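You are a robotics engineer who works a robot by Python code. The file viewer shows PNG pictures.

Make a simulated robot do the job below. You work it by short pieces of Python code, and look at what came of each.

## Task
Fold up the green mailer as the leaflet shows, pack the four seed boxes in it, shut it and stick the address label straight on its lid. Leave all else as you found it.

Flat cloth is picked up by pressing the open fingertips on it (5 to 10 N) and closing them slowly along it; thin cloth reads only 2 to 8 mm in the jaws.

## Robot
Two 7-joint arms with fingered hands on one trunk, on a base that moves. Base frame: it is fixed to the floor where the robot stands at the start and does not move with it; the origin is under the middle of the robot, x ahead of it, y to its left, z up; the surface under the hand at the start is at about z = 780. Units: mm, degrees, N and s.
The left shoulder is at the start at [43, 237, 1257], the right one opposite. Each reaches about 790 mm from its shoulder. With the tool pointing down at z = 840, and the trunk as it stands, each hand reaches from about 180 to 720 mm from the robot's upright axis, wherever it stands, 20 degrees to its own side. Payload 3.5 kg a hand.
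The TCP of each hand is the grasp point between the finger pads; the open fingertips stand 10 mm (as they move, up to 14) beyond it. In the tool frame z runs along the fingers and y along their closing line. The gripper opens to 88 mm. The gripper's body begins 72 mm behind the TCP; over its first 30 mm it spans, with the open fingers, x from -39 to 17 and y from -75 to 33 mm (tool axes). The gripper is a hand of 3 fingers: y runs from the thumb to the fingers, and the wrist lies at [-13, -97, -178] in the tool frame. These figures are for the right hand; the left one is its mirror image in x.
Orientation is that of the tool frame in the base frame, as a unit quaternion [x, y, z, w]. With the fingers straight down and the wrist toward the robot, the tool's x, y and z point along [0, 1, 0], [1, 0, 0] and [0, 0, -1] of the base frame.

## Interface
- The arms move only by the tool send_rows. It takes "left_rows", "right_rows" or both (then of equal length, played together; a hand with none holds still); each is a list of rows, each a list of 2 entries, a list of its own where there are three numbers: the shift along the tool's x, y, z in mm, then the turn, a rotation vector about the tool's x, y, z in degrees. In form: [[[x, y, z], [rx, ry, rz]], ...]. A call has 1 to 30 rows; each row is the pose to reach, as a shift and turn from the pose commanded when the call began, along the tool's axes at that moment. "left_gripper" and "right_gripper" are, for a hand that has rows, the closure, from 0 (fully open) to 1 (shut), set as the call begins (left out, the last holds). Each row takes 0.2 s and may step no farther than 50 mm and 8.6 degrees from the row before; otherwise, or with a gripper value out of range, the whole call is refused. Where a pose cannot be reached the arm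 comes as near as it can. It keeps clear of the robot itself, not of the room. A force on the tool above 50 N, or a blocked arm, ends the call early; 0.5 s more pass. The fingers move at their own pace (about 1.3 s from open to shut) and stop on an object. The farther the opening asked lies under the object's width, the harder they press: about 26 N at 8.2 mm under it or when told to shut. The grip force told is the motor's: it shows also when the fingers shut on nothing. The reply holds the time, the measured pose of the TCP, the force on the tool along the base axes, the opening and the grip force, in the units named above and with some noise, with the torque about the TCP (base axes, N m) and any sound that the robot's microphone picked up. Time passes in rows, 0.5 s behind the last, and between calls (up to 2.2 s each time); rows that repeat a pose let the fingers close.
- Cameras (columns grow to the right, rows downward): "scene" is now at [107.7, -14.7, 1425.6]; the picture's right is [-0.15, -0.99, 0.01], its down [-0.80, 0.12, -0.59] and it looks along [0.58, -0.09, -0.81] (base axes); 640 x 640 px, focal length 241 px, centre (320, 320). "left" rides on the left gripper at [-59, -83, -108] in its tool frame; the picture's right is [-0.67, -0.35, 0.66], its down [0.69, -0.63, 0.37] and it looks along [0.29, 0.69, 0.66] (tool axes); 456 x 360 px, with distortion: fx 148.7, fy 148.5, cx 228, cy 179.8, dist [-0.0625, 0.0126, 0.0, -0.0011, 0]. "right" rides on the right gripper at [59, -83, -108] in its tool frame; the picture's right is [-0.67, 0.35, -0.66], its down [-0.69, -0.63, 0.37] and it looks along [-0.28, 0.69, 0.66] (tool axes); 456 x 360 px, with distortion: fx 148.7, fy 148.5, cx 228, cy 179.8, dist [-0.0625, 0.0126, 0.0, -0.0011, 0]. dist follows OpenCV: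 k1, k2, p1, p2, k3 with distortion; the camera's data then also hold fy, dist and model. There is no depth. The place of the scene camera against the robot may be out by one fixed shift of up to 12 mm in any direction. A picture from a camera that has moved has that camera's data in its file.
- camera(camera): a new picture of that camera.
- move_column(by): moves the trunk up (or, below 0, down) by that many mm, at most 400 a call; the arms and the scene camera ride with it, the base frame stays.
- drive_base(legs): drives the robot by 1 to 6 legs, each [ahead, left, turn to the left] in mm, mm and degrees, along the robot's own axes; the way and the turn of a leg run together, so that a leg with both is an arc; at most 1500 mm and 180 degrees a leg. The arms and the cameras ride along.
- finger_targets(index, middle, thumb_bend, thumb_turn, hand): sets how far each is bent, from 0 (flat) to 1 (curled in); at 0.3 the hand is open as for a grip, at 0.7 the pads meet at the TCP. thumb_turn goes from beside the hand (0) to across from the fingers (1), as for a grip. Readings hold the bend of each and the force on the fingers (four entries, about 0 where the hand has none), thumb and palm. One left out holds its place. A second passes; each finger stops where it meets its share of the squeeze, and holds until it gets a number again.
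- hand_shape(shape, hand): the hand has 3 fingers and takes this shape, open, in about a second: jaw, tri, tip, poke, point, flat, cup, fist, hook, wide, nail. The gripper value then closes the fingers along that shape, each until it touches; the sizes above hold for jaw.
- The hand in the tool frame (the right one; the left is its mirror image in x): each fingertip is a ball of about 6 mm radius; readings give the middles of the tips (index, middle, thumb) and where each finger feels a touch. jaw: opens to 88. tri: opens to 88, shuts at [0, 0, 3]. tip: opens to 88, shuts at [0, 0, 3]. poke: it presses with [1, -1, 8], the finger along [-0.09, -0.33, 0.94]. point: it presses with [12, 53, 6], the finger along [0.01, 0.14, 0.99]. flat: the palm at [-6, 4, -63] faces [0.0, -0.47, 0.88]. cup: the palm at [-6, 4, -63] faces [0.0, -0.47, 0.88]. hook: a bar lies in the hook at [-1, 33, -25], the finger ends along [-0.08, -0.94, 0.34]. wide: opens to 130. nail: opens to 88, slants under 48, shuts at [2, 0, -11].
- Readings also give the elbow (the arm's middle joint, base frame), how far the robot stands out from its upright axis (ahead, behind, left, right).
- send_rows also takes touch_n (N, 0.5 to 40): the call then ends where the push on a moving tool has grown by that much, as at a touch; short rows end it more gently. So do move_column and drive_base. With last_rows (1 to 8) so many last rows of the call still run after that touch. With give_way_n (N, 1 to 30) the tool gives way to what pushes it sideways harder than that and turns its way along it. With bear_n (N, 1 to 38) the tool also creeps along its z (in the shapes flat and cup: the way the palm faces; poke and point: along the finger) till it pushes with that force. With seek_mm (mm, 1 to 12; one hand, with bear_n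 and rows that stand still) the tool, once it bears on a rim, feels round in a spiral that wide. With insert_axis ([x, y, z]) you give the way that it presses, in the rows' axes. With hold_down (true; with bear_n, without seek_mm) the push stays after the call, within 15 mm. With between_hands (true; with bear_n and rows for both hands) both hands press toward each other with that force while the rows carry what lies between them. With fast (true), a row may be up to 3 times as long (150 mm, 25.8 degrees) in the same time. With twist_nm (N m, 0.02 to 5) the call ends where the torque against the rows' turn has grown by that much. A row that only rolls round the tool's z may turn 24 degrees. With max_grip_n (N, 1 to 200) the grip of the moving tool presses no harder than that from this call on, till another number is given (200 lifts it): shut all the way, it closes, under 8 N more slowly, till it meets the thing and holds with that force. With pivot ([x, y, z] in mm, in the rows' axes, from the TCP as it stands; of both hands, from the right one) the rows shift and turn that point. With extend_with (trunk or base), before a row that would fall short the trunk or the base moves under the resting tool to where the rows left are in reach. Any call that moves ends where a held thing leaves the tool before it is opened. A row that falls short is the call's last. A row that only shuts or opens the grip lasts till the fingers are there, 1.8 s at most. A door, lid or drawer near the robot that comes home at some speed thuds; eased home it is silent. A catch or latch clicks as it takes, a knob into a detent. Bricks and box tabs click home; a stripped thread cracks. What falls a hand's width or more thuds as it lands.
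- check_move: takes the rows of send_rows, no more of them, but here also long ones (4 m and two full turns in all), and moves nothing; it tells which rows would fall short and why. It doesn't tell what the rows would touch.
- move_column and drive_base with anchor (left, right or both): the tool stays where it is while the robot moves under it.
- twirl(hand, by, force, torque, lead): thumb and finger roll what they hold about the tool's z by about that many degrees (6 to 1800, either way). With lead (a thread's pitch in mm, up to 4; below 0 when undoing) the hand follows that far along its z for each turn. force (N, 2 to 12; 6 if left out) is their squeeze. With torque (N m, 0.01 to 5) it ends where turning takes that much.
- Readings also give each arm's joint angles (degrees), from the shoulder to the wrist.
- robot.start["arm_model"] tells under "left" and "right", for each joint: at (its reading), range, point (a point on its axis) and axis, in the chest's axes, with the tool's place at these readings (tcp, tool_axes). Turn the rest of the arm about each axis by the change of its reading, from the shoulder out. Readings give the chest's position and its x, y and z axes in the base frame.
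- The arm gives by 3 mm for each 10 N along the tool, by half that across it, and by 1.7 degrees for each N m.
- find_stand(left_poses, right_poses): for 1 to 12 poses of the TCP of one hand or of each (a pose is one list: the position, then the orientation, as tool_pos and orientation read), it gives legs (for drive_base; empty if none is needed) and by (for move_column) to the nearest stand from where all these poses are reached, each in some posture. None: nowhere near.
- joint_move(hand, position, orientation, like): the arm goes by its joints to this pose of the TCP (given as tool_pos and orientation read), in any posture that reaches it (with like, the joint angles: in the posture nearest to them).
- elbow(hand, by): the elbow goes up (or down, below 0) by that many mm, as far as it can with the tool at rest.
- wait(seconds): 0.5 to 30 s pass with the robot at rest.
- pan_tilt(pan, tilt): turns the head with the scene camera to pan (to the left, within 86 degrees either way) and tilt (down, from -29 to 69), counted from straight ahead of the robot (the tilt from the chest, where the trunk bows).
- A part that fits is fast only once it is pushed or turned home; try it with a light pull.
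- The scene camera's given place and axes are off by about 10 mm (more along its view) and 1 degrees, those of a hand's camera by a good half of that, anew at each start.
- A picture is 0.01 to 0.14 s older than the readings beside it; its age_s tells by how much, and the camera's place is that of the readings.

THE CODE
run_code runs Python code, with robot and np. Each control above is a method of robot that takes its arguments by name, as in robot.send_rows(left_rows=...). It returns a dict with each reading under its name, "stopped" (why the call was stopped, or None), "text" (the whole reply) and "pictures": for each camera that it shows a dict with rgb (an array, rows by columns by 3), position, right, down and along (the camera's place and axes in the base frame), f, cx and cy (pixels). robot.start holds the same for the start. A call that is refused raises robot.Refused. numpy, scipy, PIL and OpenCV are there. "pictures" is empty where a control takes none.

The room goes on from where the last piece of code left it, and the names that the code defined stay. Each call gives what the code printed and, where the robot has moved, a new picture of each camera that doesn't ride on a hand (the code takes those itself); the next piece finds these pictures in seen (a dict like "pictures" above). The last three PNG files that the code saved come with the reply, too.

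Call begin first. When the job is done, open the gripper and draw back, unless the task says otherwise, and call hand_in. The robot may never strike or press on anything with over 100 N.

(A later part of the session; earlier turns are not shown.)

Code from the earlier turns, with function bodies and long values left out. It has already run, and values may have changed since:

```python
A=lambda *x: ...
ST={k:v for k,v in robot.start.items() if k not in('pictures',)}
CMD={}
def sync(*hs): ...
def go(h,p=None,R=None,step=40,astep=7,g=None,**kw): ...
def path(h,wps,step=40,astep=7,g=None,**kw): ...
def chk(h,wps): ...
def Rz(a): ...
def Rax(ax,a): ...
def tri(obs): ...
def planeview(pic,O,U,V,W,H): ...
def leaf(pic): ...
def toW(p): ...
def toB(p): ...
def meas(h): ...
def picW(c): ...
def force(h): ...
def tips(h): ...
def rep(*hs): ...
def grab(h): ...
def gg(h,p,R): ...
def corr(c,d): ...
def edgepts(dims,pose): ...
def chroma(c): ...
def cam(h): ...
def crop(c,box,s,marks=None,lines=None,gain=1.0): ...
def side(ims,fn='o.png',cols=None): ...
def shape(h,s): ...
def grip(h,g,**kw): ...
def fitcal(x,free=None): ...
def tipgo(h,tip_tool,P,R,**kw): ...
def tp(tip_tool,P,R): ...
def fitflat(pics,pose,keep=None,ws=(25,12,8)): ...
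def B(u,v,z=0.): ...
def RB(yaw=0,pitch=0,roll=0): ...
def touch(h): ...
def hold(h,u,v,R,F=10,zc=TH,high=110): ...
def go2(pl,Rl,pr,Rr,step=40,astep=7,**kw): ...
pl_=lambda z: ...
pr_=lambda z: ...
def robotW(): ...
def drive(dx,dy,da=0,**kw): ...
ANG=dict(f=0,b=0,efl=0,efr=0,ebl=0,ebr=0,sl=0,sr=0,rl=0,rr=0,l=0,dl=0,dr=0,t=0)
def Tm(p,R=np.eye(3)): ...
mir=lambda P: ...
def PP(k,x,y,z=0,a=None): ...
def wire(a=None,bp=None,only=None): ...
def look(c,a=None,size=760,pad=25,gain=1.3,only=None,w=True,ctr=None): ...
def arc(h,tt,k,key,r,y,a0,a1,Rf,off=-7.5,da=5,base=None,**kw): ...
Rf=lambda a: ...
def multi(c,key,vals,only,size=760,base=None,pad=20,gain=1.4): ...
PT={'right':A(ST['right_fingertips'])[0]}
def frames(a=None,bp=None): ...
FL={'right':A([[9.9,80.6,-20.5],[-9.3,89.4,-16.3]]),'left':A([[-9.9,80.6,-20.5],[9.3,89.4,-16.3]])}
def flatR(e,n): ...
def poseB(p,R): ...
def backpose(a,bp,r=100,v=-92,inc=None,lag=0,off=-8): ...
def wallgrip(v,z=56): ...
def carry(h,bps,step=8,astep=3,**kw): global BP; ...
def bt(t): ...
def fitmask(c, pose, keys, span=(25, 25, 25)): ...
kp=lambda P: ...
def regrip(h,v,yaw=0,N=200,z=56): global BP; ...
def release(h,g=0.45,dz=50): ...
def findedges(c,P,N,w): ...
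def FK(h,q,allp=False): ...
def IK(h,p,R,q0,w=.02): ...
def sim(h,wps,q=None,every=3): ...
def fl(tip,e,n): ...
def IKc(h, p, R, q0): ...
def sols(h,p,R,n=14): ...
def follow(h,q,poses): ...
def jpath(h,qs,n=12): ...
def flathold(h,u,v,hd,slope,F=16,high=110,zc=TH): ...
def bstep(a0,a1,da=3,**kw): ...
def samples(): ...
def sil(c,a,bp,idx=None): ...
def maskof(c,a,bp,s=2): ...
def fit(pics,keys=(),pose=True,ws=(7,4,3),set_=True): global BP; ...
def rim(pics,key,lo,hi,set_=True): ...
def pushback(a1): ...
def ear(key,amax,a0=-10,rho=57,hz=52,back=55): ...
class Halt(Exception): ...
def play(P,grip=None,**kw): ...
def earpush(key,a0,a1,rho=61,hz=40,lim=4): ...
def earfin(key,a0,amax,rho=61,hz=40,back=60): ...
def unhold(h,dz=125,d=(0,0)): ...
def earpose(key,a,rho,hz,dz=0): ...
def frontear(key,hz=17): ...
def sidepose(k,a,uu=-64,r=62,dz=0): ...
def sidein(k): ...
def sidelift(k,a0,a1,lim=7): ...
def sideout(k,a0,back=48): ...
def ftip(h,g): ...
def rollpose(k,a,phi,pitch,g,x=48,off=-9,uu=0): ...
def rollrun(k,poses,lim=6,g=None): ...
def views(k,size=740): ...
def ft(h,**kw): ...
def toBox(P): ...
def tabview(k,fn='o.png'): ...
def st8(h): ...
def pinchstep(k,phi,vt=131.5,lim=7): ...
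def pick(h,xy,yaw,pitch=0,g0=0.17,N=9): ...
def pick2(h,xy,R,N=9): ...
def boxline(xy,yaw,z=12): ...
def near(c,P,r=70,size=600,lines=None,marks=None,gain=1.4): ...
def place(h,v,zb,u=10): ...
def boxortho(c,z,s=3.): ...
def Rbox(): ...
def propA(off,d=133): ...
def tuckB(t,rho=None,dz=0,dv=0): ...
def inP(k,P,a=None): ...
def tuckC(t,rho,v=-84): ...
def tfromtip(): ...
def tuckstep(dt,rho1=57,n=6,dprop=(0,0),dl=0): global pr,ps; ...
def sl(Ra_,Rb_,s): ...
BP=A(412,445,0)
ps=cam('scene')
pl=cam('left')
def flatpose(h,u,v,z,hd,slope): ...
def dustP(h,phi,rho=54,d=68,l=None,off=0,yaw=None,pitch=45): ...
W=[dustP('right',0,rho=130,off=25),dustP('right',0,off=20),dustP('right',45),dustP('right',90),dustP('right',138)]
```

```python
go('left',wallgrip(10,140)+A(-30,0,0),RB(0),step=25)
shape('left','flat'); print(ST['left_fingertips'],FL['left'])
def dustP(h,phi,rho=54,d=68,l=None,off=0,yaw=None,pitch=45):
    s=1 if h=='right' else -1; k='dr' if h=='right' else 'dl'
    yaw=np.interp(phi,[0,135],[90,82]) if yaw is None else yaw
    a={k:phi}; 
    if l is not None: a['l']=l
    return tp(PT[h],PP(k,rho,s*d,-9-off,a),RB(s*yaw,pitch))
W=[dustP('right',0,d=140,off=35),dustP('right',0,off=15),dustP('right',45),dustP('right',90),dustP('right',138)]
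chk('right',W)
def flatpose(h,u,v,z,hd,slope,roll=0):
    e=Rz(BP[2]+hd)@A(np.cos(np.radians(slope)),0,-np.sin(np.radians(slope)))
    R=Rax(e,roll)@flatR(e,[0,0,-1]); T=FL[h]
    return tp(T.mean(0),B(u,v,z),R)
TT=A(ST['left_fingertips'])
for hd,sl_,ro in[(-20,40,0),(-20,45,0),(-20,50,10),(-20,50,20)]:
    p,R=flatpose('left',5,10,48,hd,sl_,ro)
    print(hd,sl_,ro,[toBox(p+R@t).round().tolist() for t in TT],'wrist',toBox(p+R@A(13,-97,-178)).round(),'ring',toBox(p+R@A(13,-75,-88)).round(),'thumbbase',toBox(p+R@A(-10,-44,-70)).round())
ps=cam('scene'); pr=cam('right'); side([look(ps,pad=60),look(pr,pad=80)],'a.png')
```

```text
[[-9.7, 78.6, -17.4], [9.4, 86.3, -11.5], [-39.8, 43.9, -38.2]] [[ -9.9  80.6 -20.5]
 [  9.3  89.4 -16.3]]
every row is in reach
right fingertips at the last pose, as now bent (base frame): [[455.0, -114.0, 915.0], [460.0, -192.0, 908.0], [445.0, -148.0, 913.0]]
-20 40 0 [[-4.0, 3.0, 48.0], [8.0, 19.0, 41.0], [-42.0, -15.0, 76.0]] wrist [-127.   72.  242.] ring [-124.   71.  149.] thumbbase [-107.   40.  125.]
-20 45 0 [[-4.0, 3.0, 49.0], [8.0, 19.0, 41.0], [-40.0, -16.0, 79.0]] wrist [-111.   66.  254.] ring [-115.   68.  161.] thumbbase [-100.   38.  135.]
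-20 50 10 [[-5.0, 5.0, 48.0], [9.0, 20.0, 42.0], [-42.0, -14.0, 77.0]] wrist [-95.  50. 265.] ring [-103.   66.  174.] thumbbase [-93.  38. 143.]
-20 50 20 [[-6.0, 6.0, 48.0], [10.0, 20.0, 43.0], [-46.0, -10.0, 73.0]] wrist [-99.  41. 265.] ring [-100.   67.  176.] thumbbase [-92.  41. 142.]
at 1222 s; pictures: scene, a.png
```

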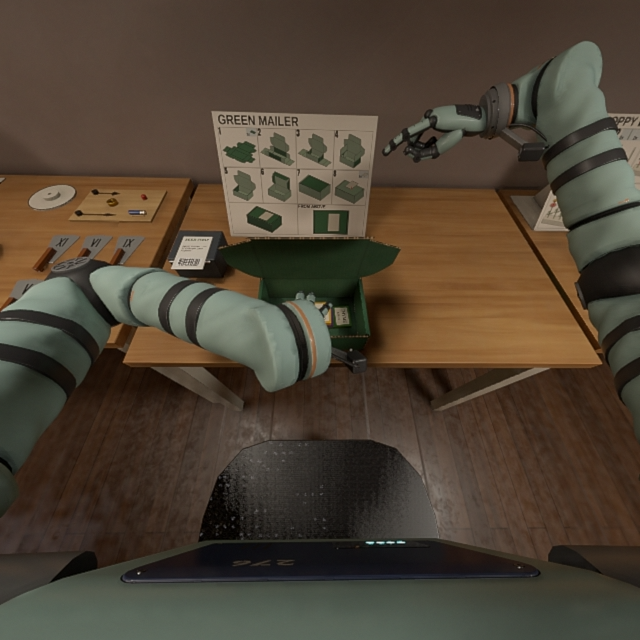

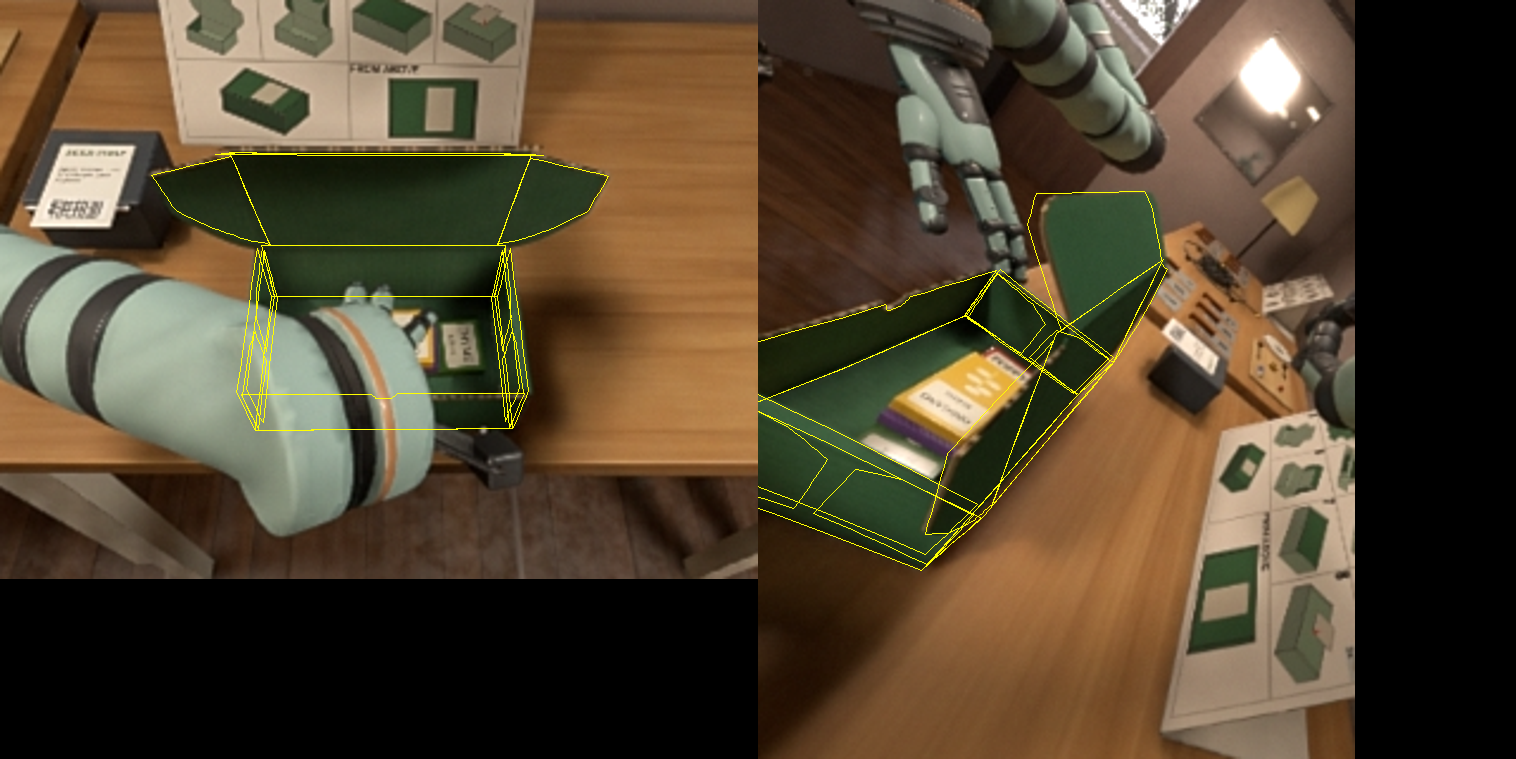

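```python
def pilehold(h,F=14,u=12,v=None,hd=None,slope=38):
    s=1 if h=='left' else -1; v=2*s if v is None else v; hd=-20*s if hd is None else hd
    path(h,[flatpose(h,u-25,v,135,hd,slope),flatpose(h,u,v,75,hd,slope)],step=20)
    p,R=flatpose(h,u,v,36,hd,slope); r=go(h,p,R,step=2.5,touch_n=2.5)
    print('touch',r['stopped'],[toBox(t).round().tolist() for t in tips(h)],ST[h+'_finger forces'])
    return R
def press(h,F,n=8):
    R=CMD[h][1]; play({h:[CMD[h]]*n},bear_n=F,hold_down=True,insert_axis=(R.T@A(0,0,-1)).tolist())
    print('press',[toBox(t).round().tolist() for t in tips(h)],force(h).round(1),ST[h+'_finger forces'])
pilehold('left')
pr=cam('right'); pl=cam('left'); side([look(pl,pad=40),look(pr,pad=60)],'a.png')
```

```text
>> stopped in row 15 (left hand): the force on the tool changed by as much as was asked; the commanded pose now lies on the row's line, as far along as the tool got
touch stopped in row 15 (left hand): the force on the tool changed by as much as was asked; the commanded pose now lies on the row's line, as far along as the tool got [[3.0, -5.0, 48.0], [18.0, 9.0, 44.0], [-32.0, -18.0, 72.0]] [0.0, 2.2, 0.1, 0.0, 0.0, 0.0]
at 1227 s; pictures: scene, a.png
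```

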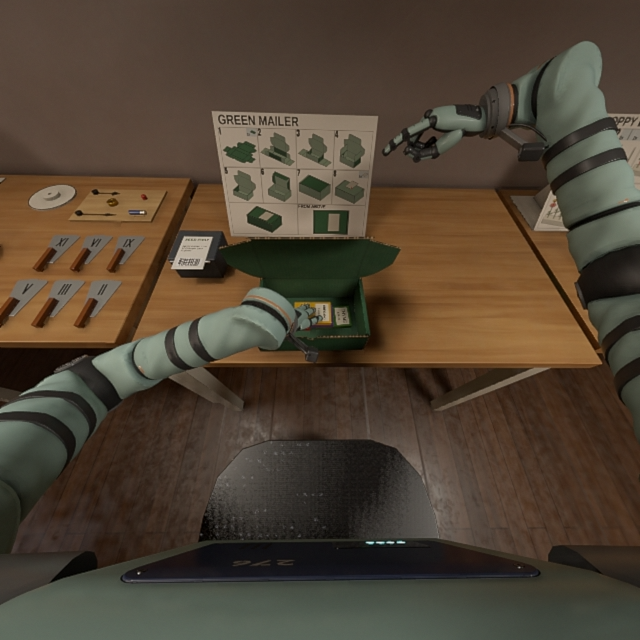

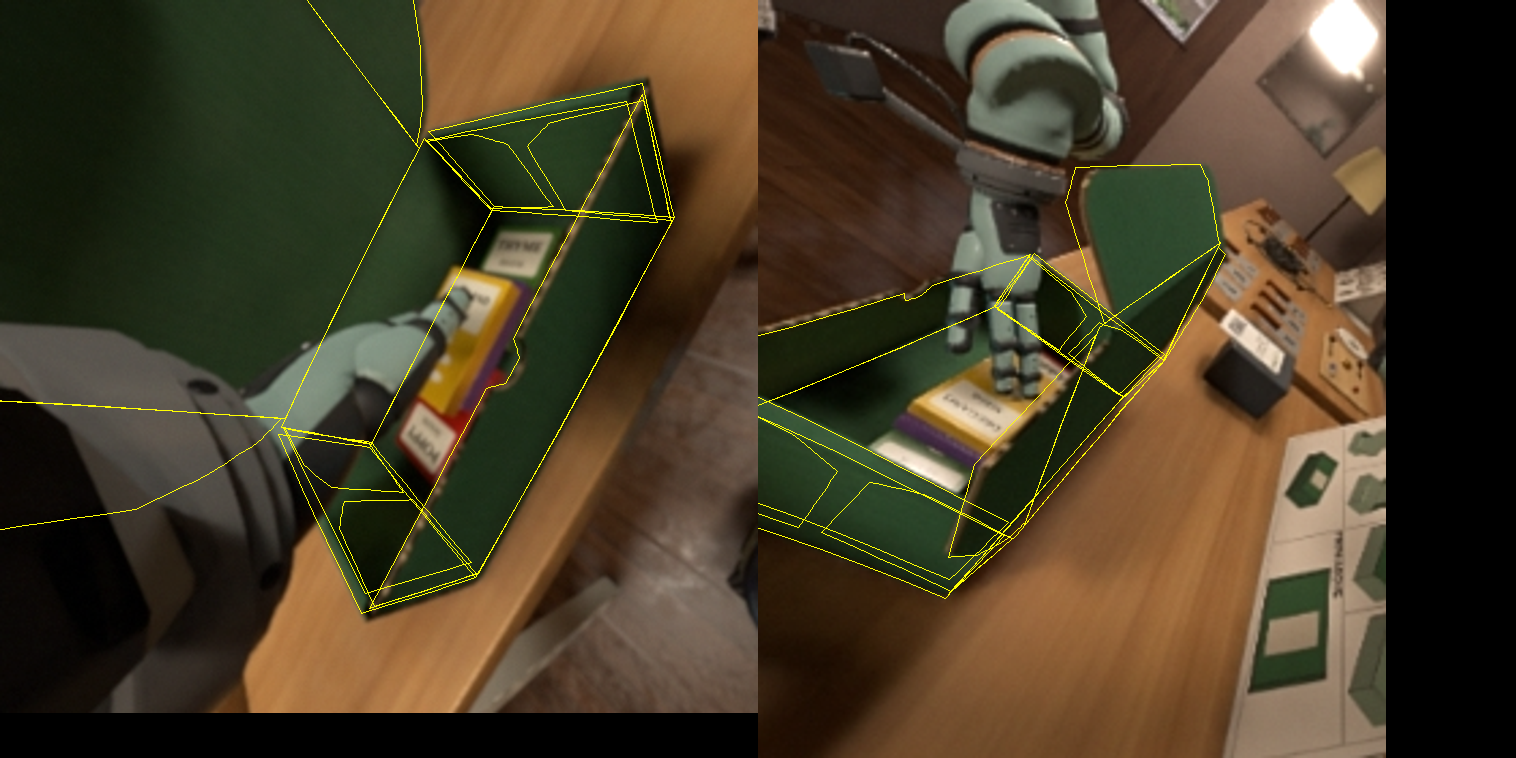

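```python
press('left',14)
ps=cam('scene'); fit([ps,pr],['l'],ws=(5,3)); rim([ps,pr],'t',20,50)
Rr=RB(88,30)
def tuckC(t,l,rho,v=-82,off=0): return tp(PT['right'],PP('t',rho,v,-9-off,{'t':t,'l':l}),Rr)
t0,l0=ANG['t'],ANG['l']
path('right',[tuckC(t0,l0,62,off=30),tuckC(t0,l0,62,off=5)],step=20)
n=14
W=[tuckC(t0+(68-t0)*s,l0+(31-l0)*min(1,s*1.3),62-9*s) for s in np.linspace(0,1,n)]
r=play({'right':W},touch_n=8)
print(force('right').round(1),ST['right_finger forces'],force('left').round(1))
ps=cam('scene'); pr=cam('right'); pl=cam('left')
ANG.update(t=68,l=31); fit([ps,pr,pl],['l'],ws=(8,5,3)); print('t from tip',tfromtip()); rim([ps,pl],'t',45,85,False); ANG['t']=tfromtip()
print('R in tuck',inP('t',tips('right')[0]).round(1))
side([look(ps),look(pr)],'a.png',2)
```

```text
press [[5.0, -6.0, 44.0], [21.0, 7.0, 41.0], [-31.0, -19.0, 66.0]] [-2.7  2.2 12.3] [0.1, 12.4, 0.0, 0.0, 0.1, 0.0]
fit [405.3 445.3   0.8] {'l': 17.0} sd [0.4 0.3 0.2 0.2] n [74, 73] med 0.38
rim t 36.5 [(36.5, 0.048), (37.0, 0.01)]
   !! right off by 3.5 [-0.1  1.5  3.2]
[-0.6  0.6  3. ] [3.6, 0.0, 0.0, 0.1, 0.0, 0.1] [ 1.3  0.6 14.1]
fit [405.4 445.6   0.8] {'l': 32.0} sd [0.1 0.2 0.1 0.1] n [105, 73, 68] med 0.34
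t from tip 62.267150455926966
rim t 64.0 [(64.0, 0.041), (83.5, 0.001)]
R in tuck [ 51.4 -81.5  -9. ]
at 1237 s; pictures: scene, a.png
```

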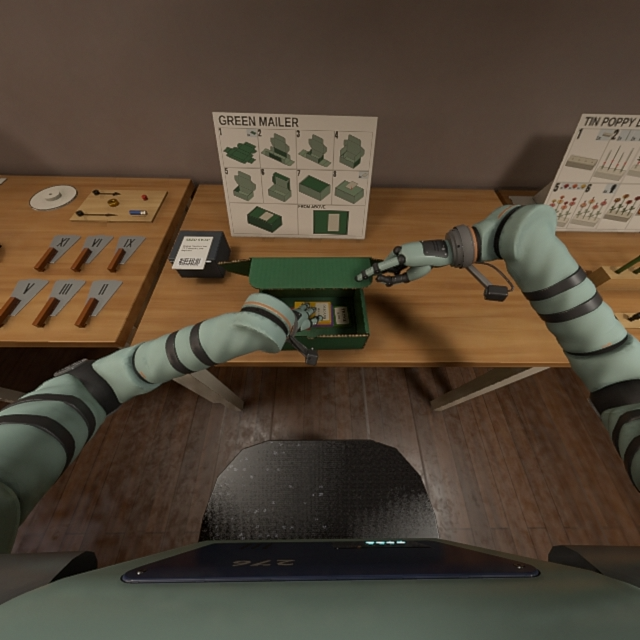

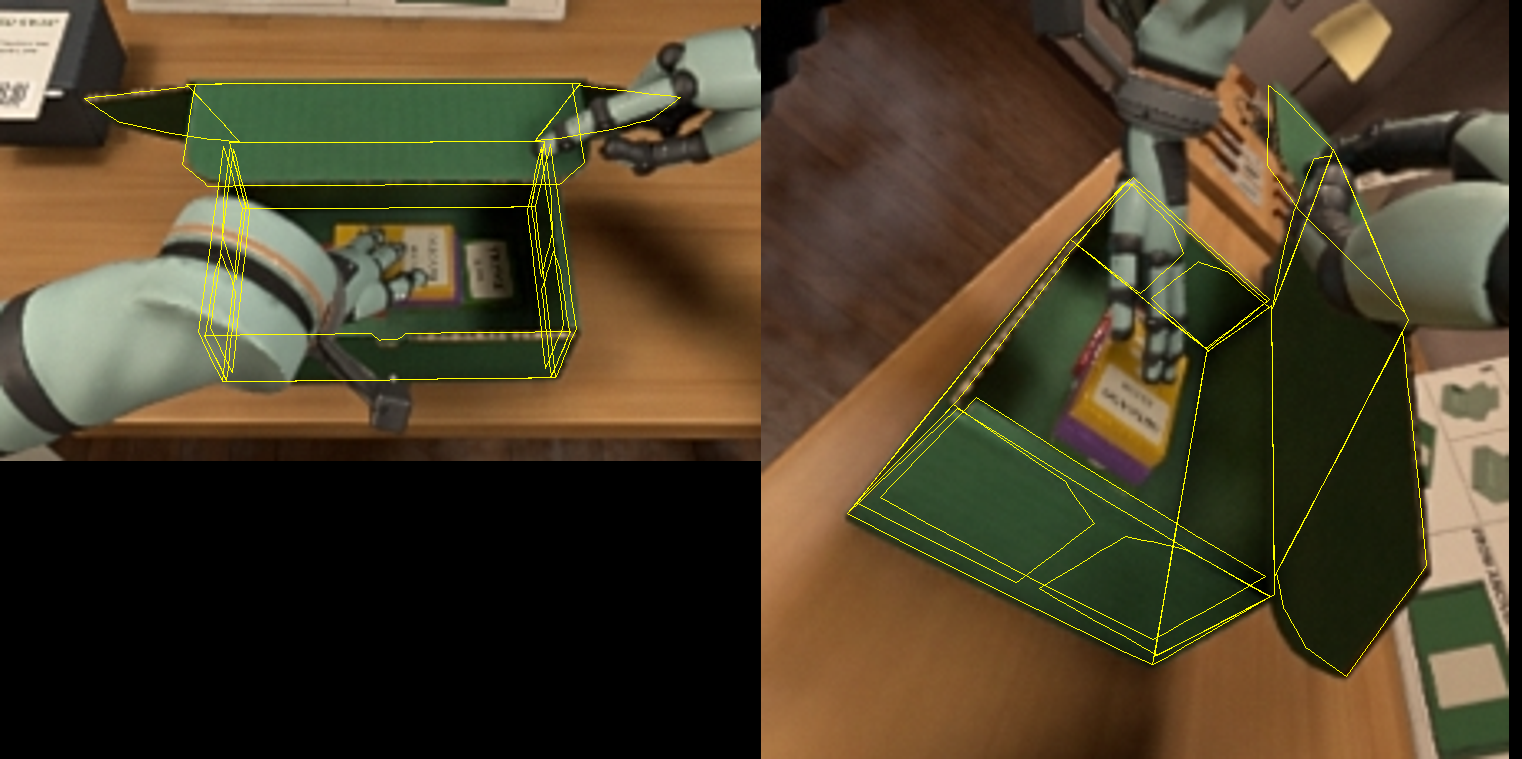

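```python
def tobs(tg,lg):
    global ps,pr,pl
    print(force('right').round(1),ST['right_finger forces'],force('left').round(1))
    ps=cam('scene'); pr=cam('right'); pl=cam('left')
    ANG.update(t=tg,l=lg); fit([ps,pr,pl],['l'],ws=(8,5,3)); print('t from tip',tfromtip()); rim([ps,pl],'t',tg-20,tg+15,False); ANG['t']=tfromtip()
    print('R in tuck',inP('t',tips('right')[0]).round(1))
    side([look(ps),look(pr)],'a.png',2)
W=[tuckC(68+22*s,31,53-2*s) for s in np.linspace(0,1,9)[1:]]
r=play({'right':W},touch_n=5)
tobs(85,32)
```

```text
!! right off by 3.4 [-0.4  1.   3.3]
[-2.7  1.   3. ] [4.0, 0.0, 0.0, 0.0, 0.0, 0.0] [ 2.3 -1.  15.4]
fit [405.3 445.3   1. ] {'l': 30.9} sd [0.1 0.2 0.1 0.1] n [100, 109, 59] med 0.48
t from tip 87.73692962255252
rim t 85.5 [(83.5, 0.008), (86.5, 0.008)]
R in tuck [ 50.8 -81.2  -9. ]
at 1239 s; pictures: scene, a.png
```

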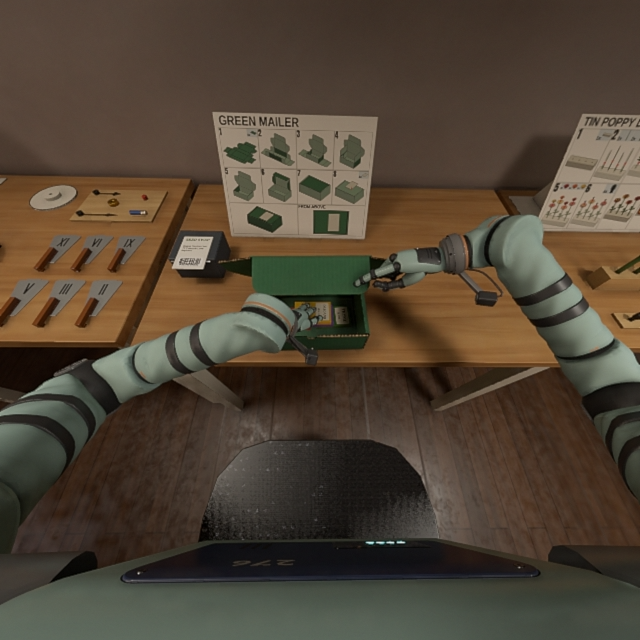

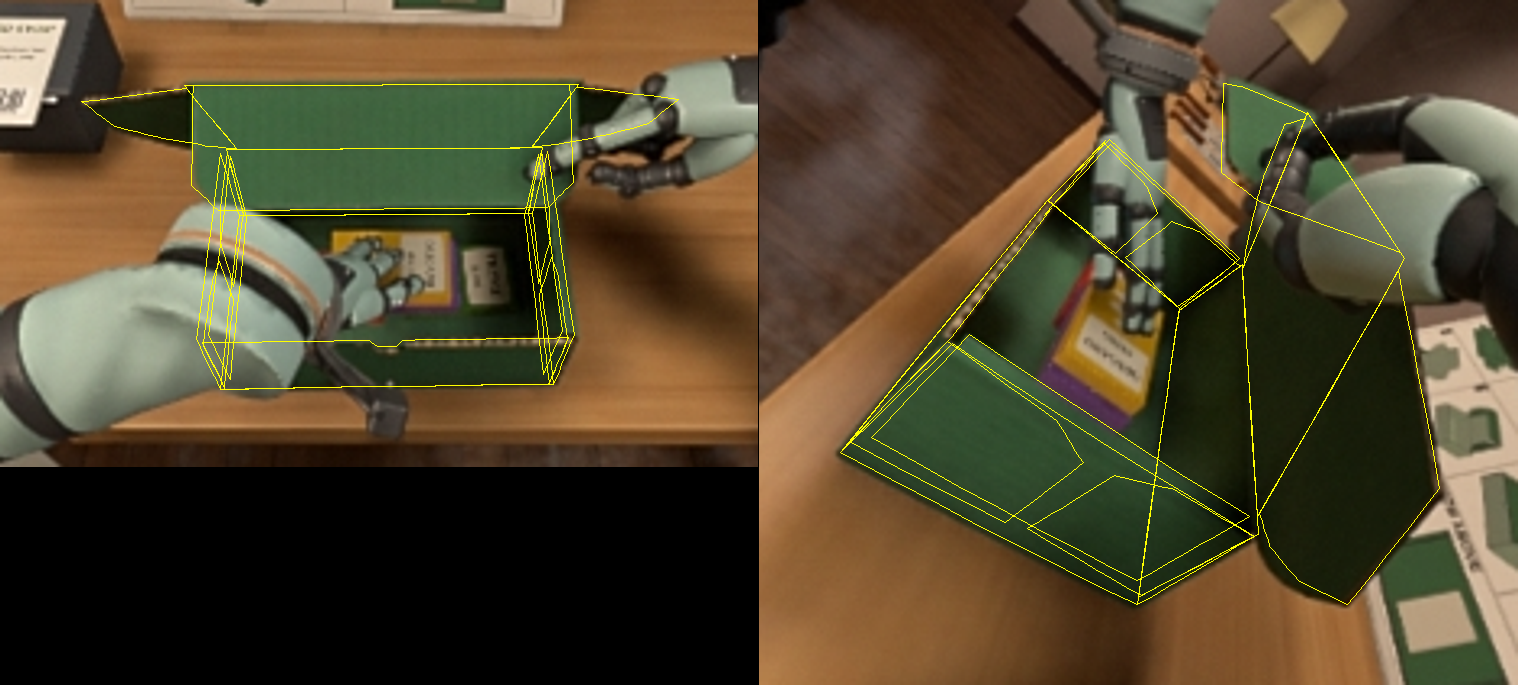

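```python
W=[tuckC(90+14*s,31,51) for s in np.linspace(0,1,6)[1:]]
r=play({'right':W},touch_n=5)
tobs(101,31)
W=[tuckC(104-54*s,31-14*s,51+3*s) for s in np.linspace(0,1,10)[1:]]
p=W[-1][0]
play({'right':W+[(p+A(0,0,15),Rr),(p+A(0,-40,25),Rr),(p+A(0,-80,25),Rr)]})
ps=cam('scene'); pr=cam('right'); pl=cam('left')
ANG.update(t=64,l=18); fit([ps,pr,pl],['l'],ws=(8,5,3)); rim([ps,pl],'t',45,85)
side([look(ps),look(pr)],'b.png',2)
```

```text
[-0.8  0.3  2.9] [3.7, 0.0, 0.0, 0.0, 0.0, 0.0] [ 1.2 -0.1 15.1]
fit [405.3 445.8   0.8] {'l': 30.7} sd [0.1 0.2 0.1 0.1] n [101, 130, 71] med 0.54
t from tip 102.91238825070327
rim t 98.5 [(94.5, 0.005), (98.5, 0.035)]
R in tuck [ 52.5 -81.3  -9. ]
fit [405.2 445.9   0.5] {'l': 18.4} sd [0.1 0.2 0.1 0.1] n [119, 175, 62] med 0.57
rim t 67.5 [(67.5, 0.066), (45.0, 0.0)]
at 1243 s; pictures: scene, a.png, b.png
```

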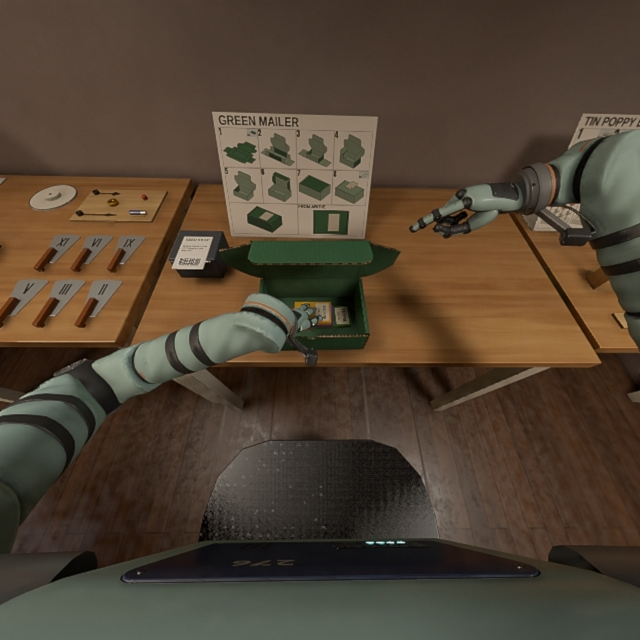

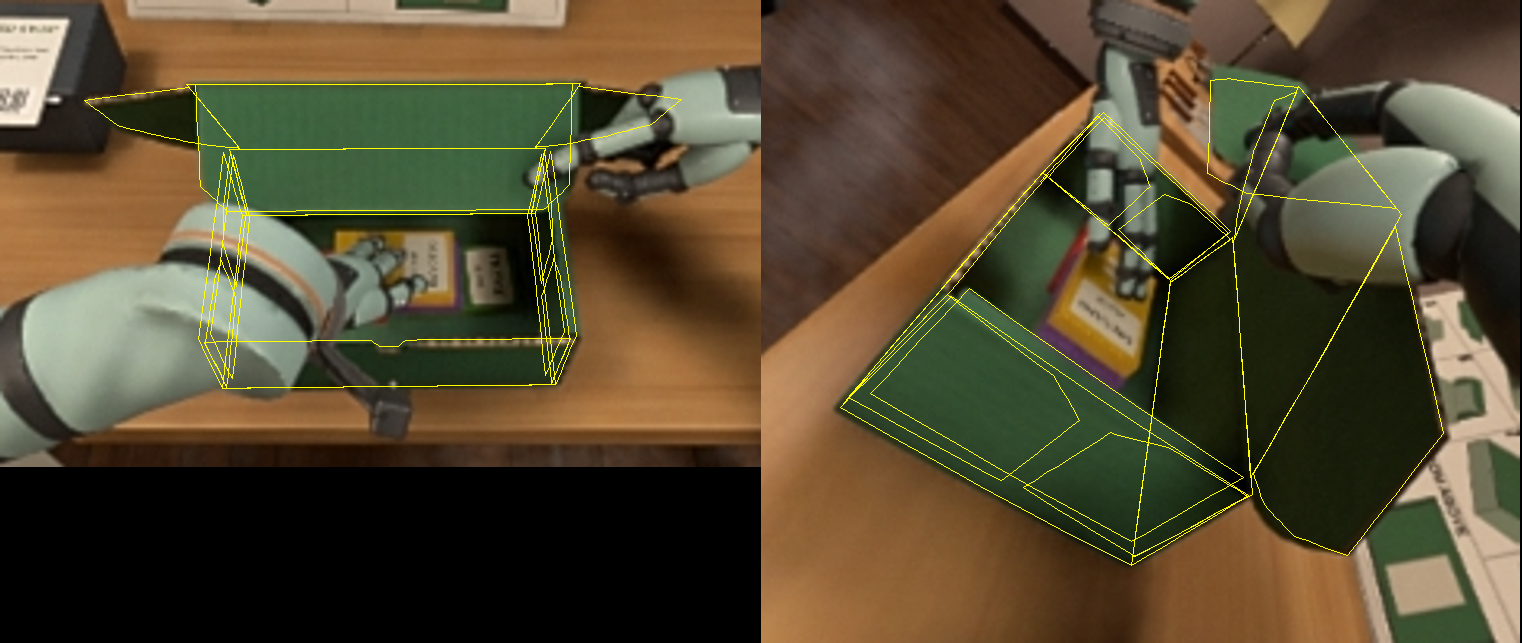

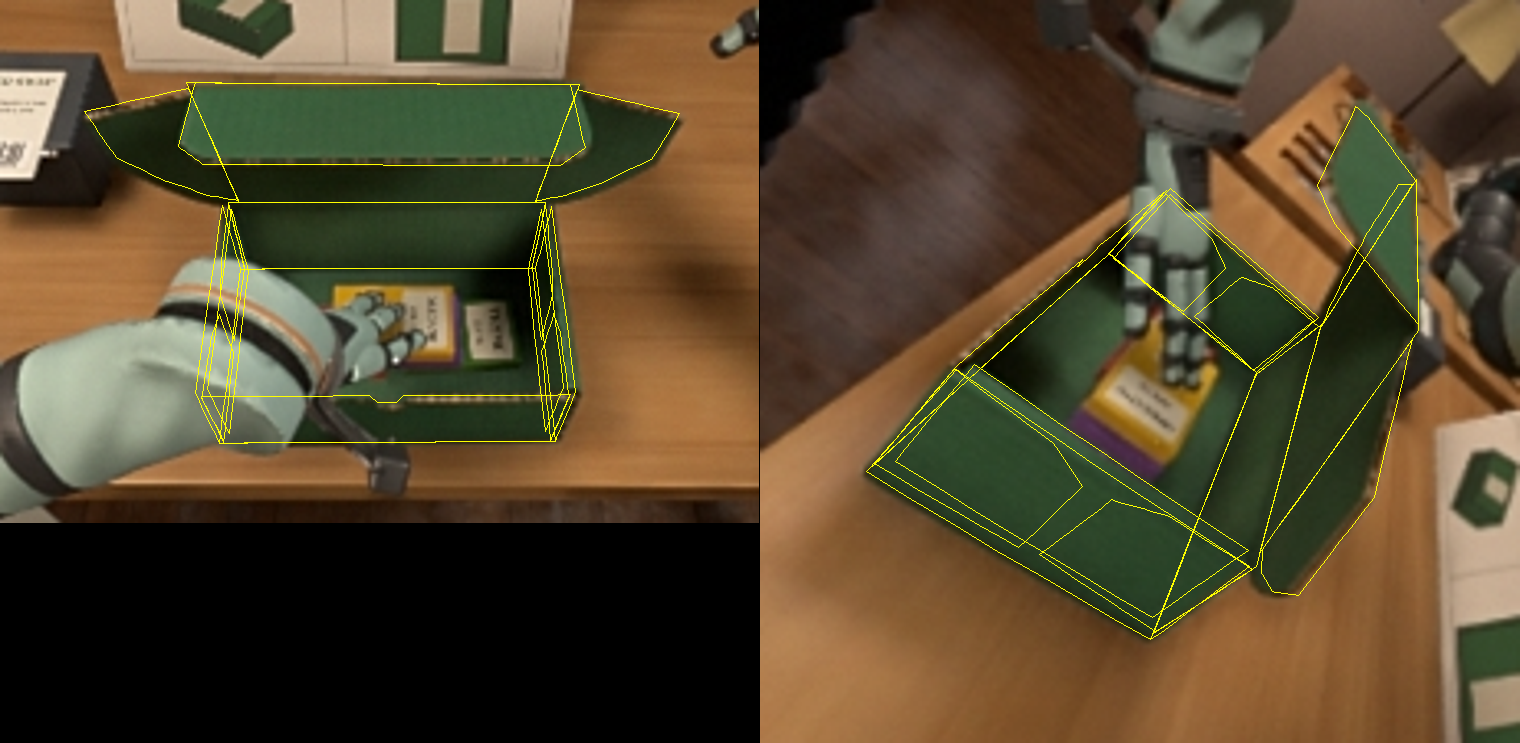

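```python
ANG['t']=66
w=dustP('right',0,d=140,off=35)
path('right',[(w[0]+A(-10,-10,40),w[1]),w,dustP('right',0,off=14),dustP('right',0,off=4)],step=20)
pr=cam('right'); i0=look(pr,pad=40)
lf=lambda f: np.interp(f,[0,20,40,80,135],[18,26,25,19,14])
W=[dustP('right',f,l=lf(f)) for f in np.arange(0,71,4)]
r=play({'right':W},touch_n=7)
def dfromtip(h):
    k='dr' if h=='right' else 'dl'
    q=inP(k,tips(h)[0],{k:0}); r=np.hypot(q[0],q[2]); return np.degrees(np.arctan2(q[2],q[0])+np.arcsin(9/r))
def dobs(h,fg,lg):
    global ps,pr,pl
    k='dr' if h=='right' else 'dl'
    print(force(h).round(1),ST[h+'_finger forces'])
    ps=cam('scene'); pr=cam('right'); pl=cam('left')
    ANG.update({k:fg,'l':lg}); fit([ps,pr,pl],['l'],ws=(8,5,3)); print('from tip',dfromtip(h)); rim([ps,pl,pr],k,fg-25,fg+15,False); ANG[k]=dfromtip(h)
    print('tip in flap',inP(k,tips(h)[0]).round(1))
    side([look(ps),look(pr),look(pl)],'a.png',2)
dobs('right',68,20)
```

```text
!! right off by 3.5 [ 0.4  2.1 -2.7]
   >> stopped in row 14 (right hand): the force on the tool changed by as much as was asked; the commanded pose now lies on the row's line, as far along as the tool got
[ 2.5 -0.7  0.4] [2.9, 0.0, 0.0, 0.0, 0.0, 0.0]
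fit [404.6 446.7   0.2] {'l': 24.6} sd [0.1 0.2 0.1 1.9] n [57, 82, 51] med 0.47
from tip 37.97978917082556
rim dr 68.5 [(83.0, 0.015), (66.5, 0.001), (67.5, 0.007)]
tip in flap [55.9 67.4 -9. ]
at 1250 s; pictures: scene, a.png
```

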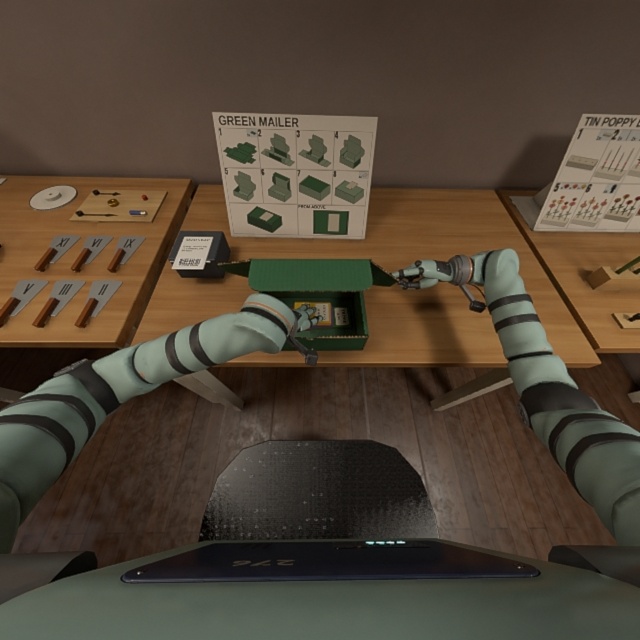

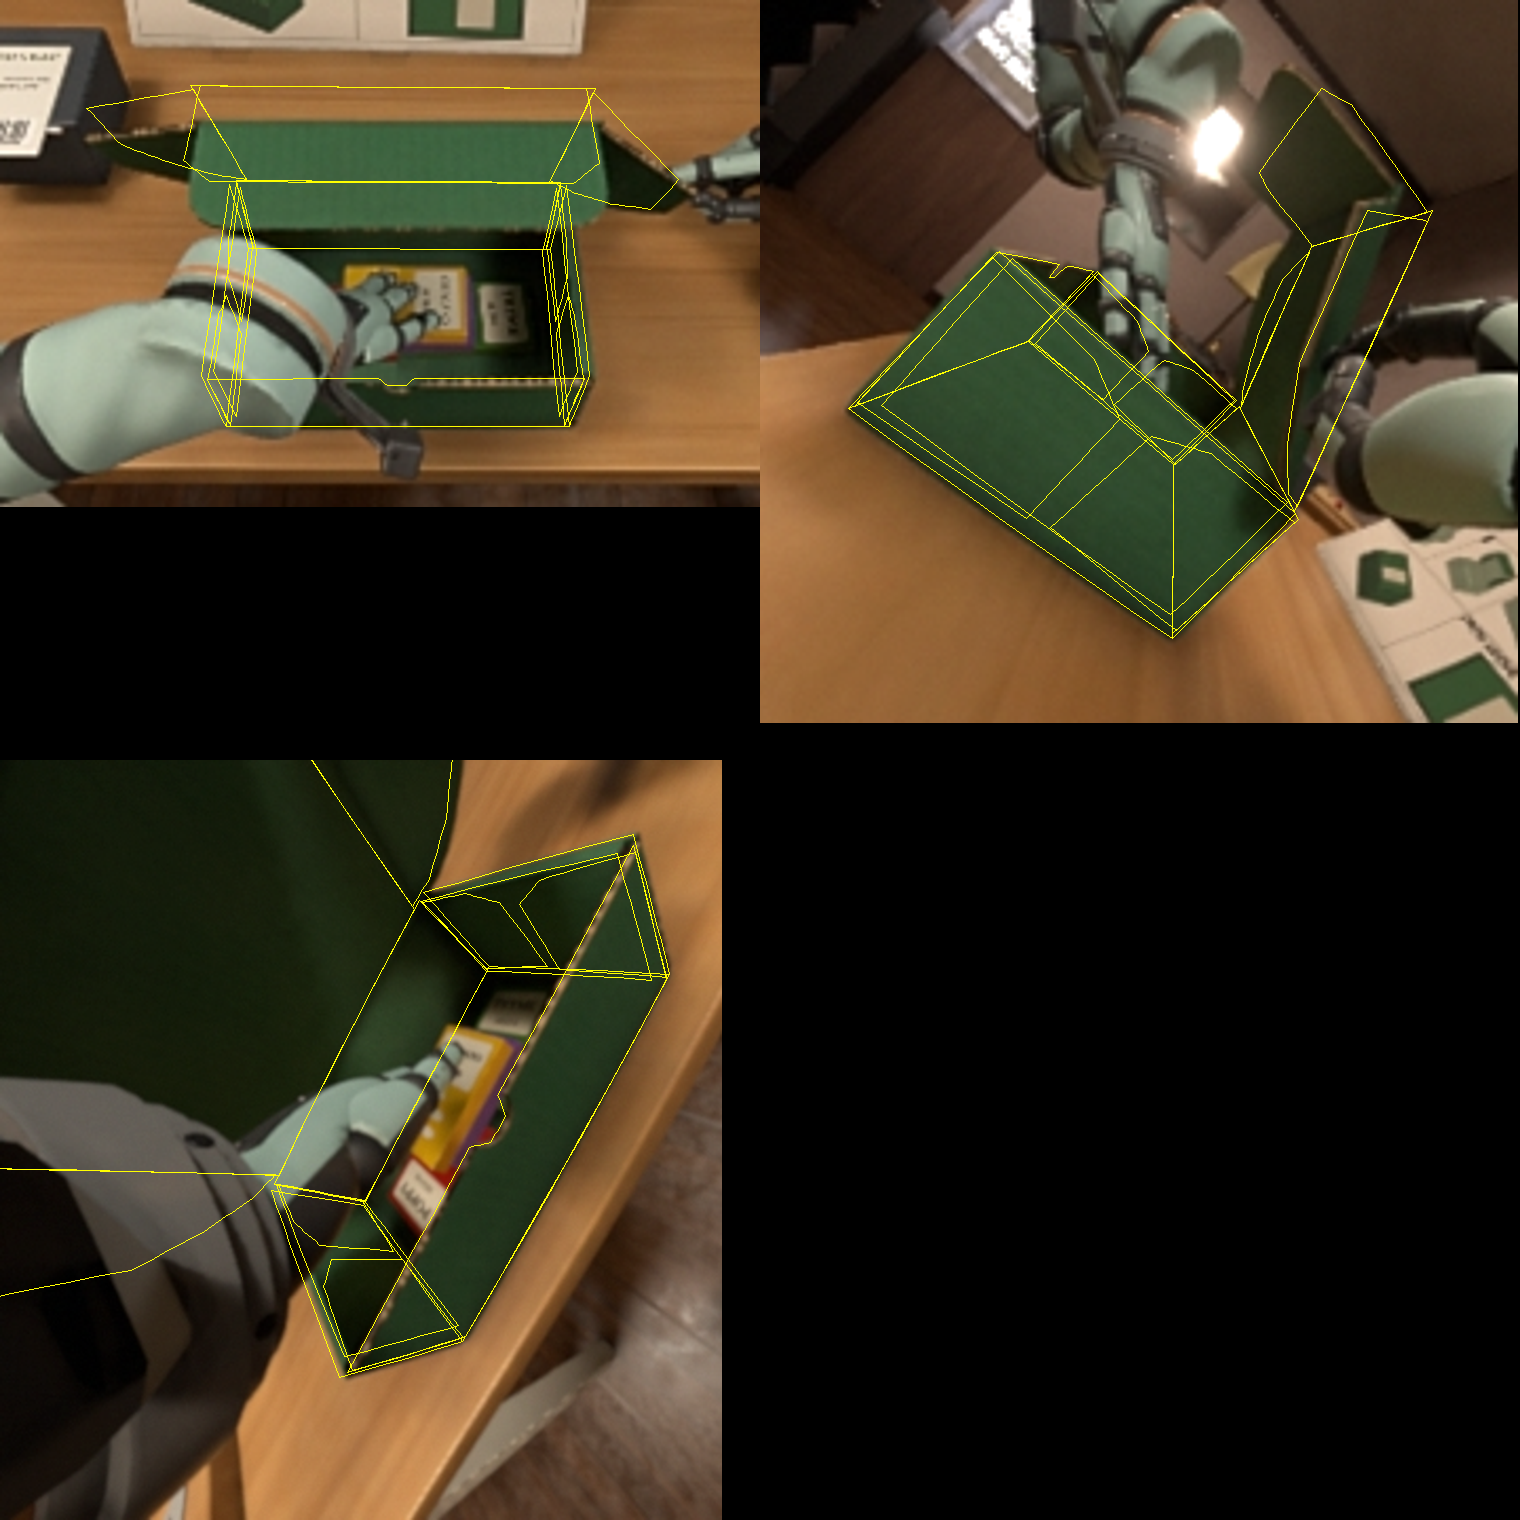

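```python
ANG.update(l=37,dr=25)
fit([ps,pr,pl],['l','dr'],ws=(8,5,3)); print('from tip',dfromtip('right'),inP('dr',tips('right')[0]).round(1), 'thumb',inP('dr',tips('right')[2]).round(1))
for rho,d in[(0,3),(10,7),(20,12),(33,23),(45,35)]: print((rho,d),toBox(PP('dr',rho,d,0)).round(1))
rep('right')
side([look(ps),look(pr),look(pr,w=False,gain=2),look(pl,w=False,gain=2)],'a.png',2)
```

```text
fit [404.5 446.6   0.3] {'l': 32.7, 'dr': 32.5} sd [0.1 0.2 0.1 0.1 1.3] n [114, 90, 47] med 0.34
from tip 29.484944833435577 [ 51.3  70.6 -11.7] thumb [ 84.   69.7 -26. ]
(0, 3) [  80.2 -109.5   82. ]
(10, 7) [  73.5 -117.9   82.8]
(20, 12) [  66.4 -126.4   84.6]
(33, 23) [  54.9 -137.3   90.8]
(45, 35) [  43.5 -147.4   98.1]
t=1250.3 stopped=stopped in row 14 (right hand): the force on the tool changed by as much as was asked; the commanded pose now lies on the row's line, as far along as the tool got
 right p=[447.6 250.6 874.9] z=[ 0.02  0.71 -0.7 ] y=[0.03 0.7  0.71] F=[ 2.5 -0.7  0.4] gap=80.5 grip=0.0 ff=[2.9, 0.0, 0.0, 0.0, 0.0, 0.0] J=[34, 30, -2, 72, 144, -104, -49]
    tips=[[437.0, 287.7, 912.6], [454.3, 211.6, 904.6], [432.8, 252.5, 909.1]]
at 1250 s; pictures: a.png
```

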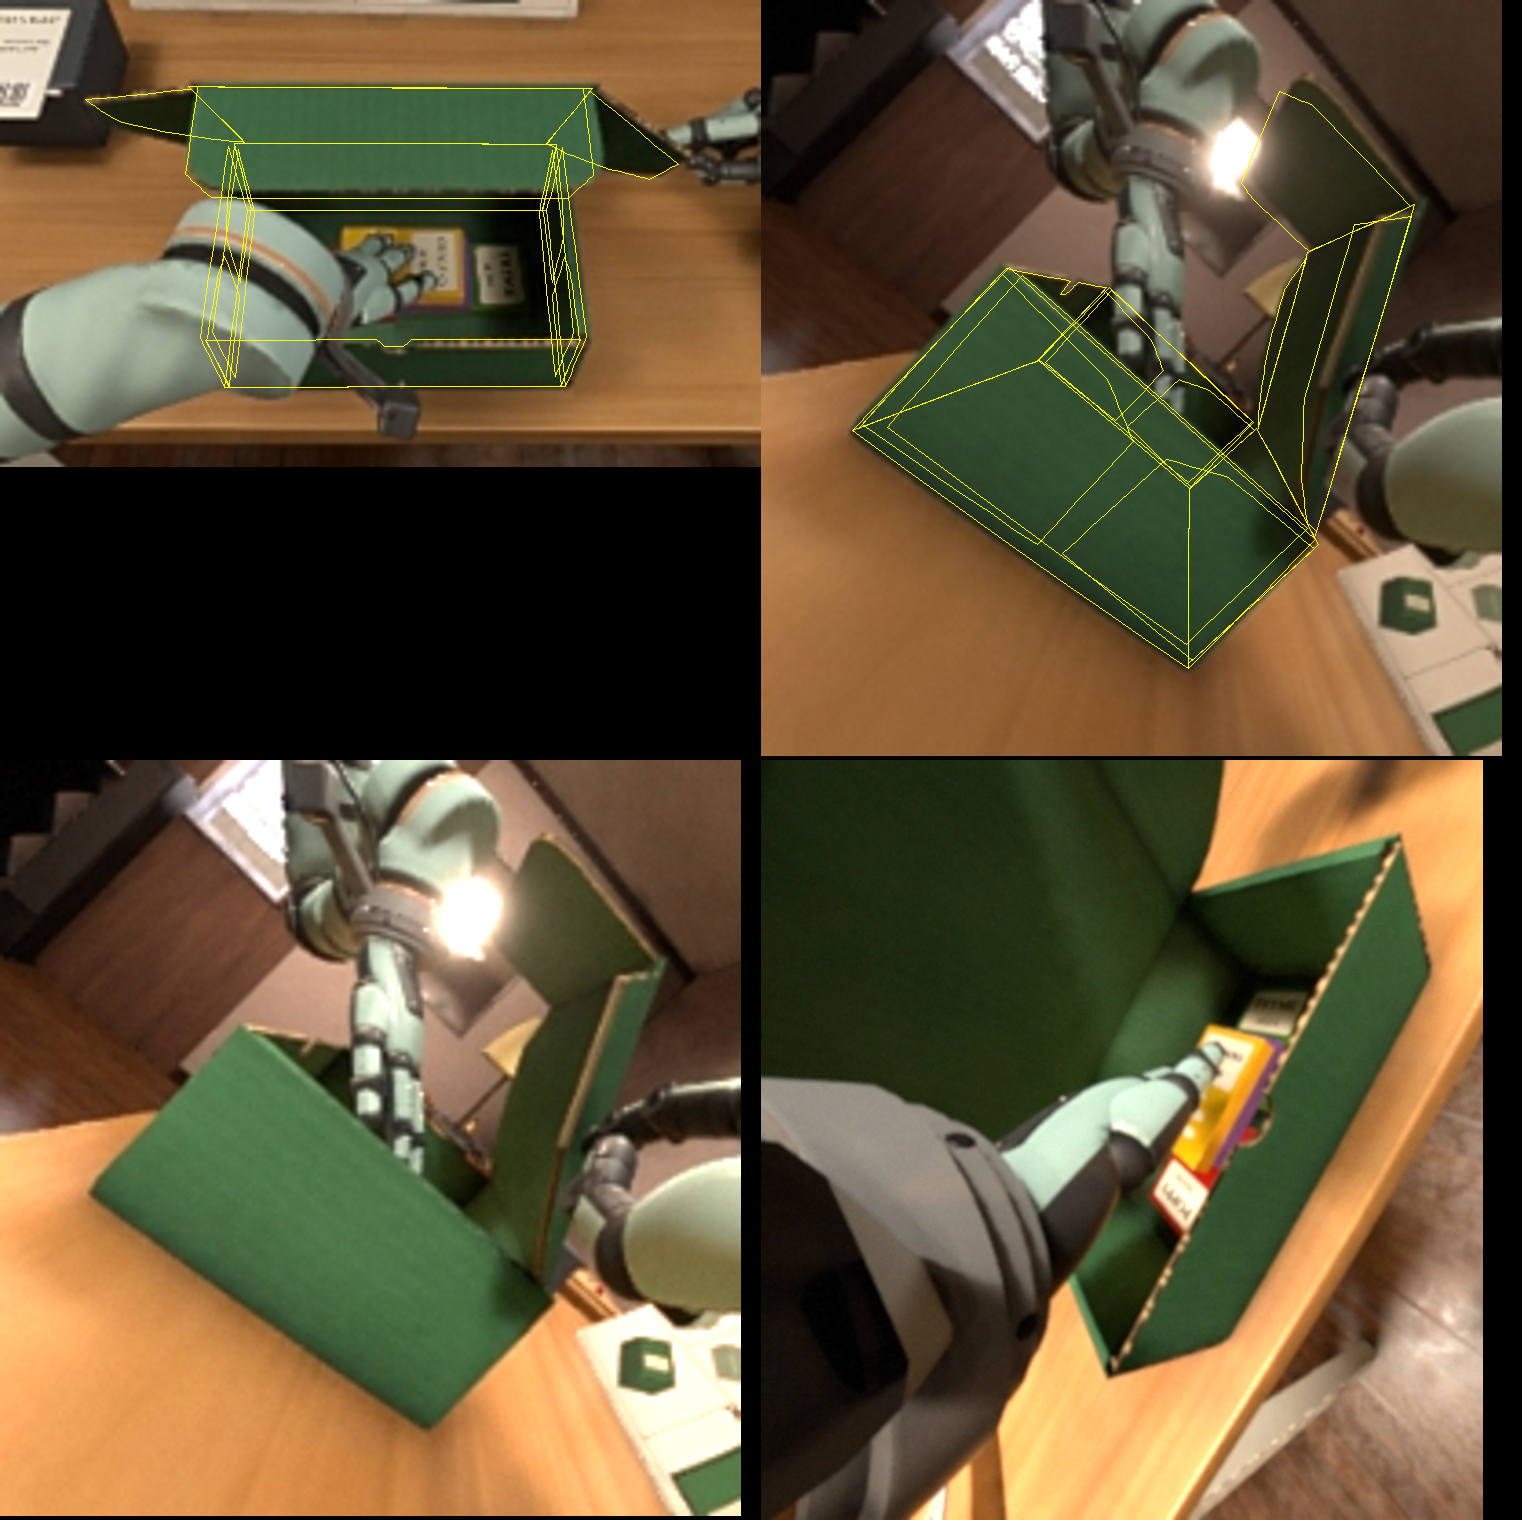

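```python
sync('right')
W=[dustP('right',f,l=l) for f,l in zip(np.linspace(25,-12,7),np.linspace(31,17,7))]
play({'right':W})
ps=cam('scene'); pr=cam('right'); ANG.update(l=19,dr=10)
fit([ps,pr],['l','dr'],ws=(8,5,3))
R1=RB(68,45)
def lidB(l,off=0,d=100,v=-88): return tp(PT['right'],PP('l',d,v,6+off,{'l':l}),R1)
p,R=CMD['right']
wa=(p+A(0,-55,0),R); wb=tp(PT['right'],B(0,-215,175),R1); wc=lidB(ANG['l'],off=45); 
print(toBox(wc[0]+R1@PT['right']))
chk('right',[wa,wb,wc,lidB(-18)])
side([look(ps),look(pr)],'a.png',2)
```

```text
fit [403.3 446.7   0.5] {'l': 22.5, 'dr': 16.4} sd [0.3 0.2 0.2 0.1 1.4] n [120, 75] med 0.2
[  0.8150773  -88.         157.24106783]
every row is in reach
right fingertips at the last pose, as now bent (base frame): [[542.0, -132.0, 954.0], [527.0, -209.0, 947.0], [524.0, -163.0, 952.0]]
at 1252 s; pictures: scene, a.png
```

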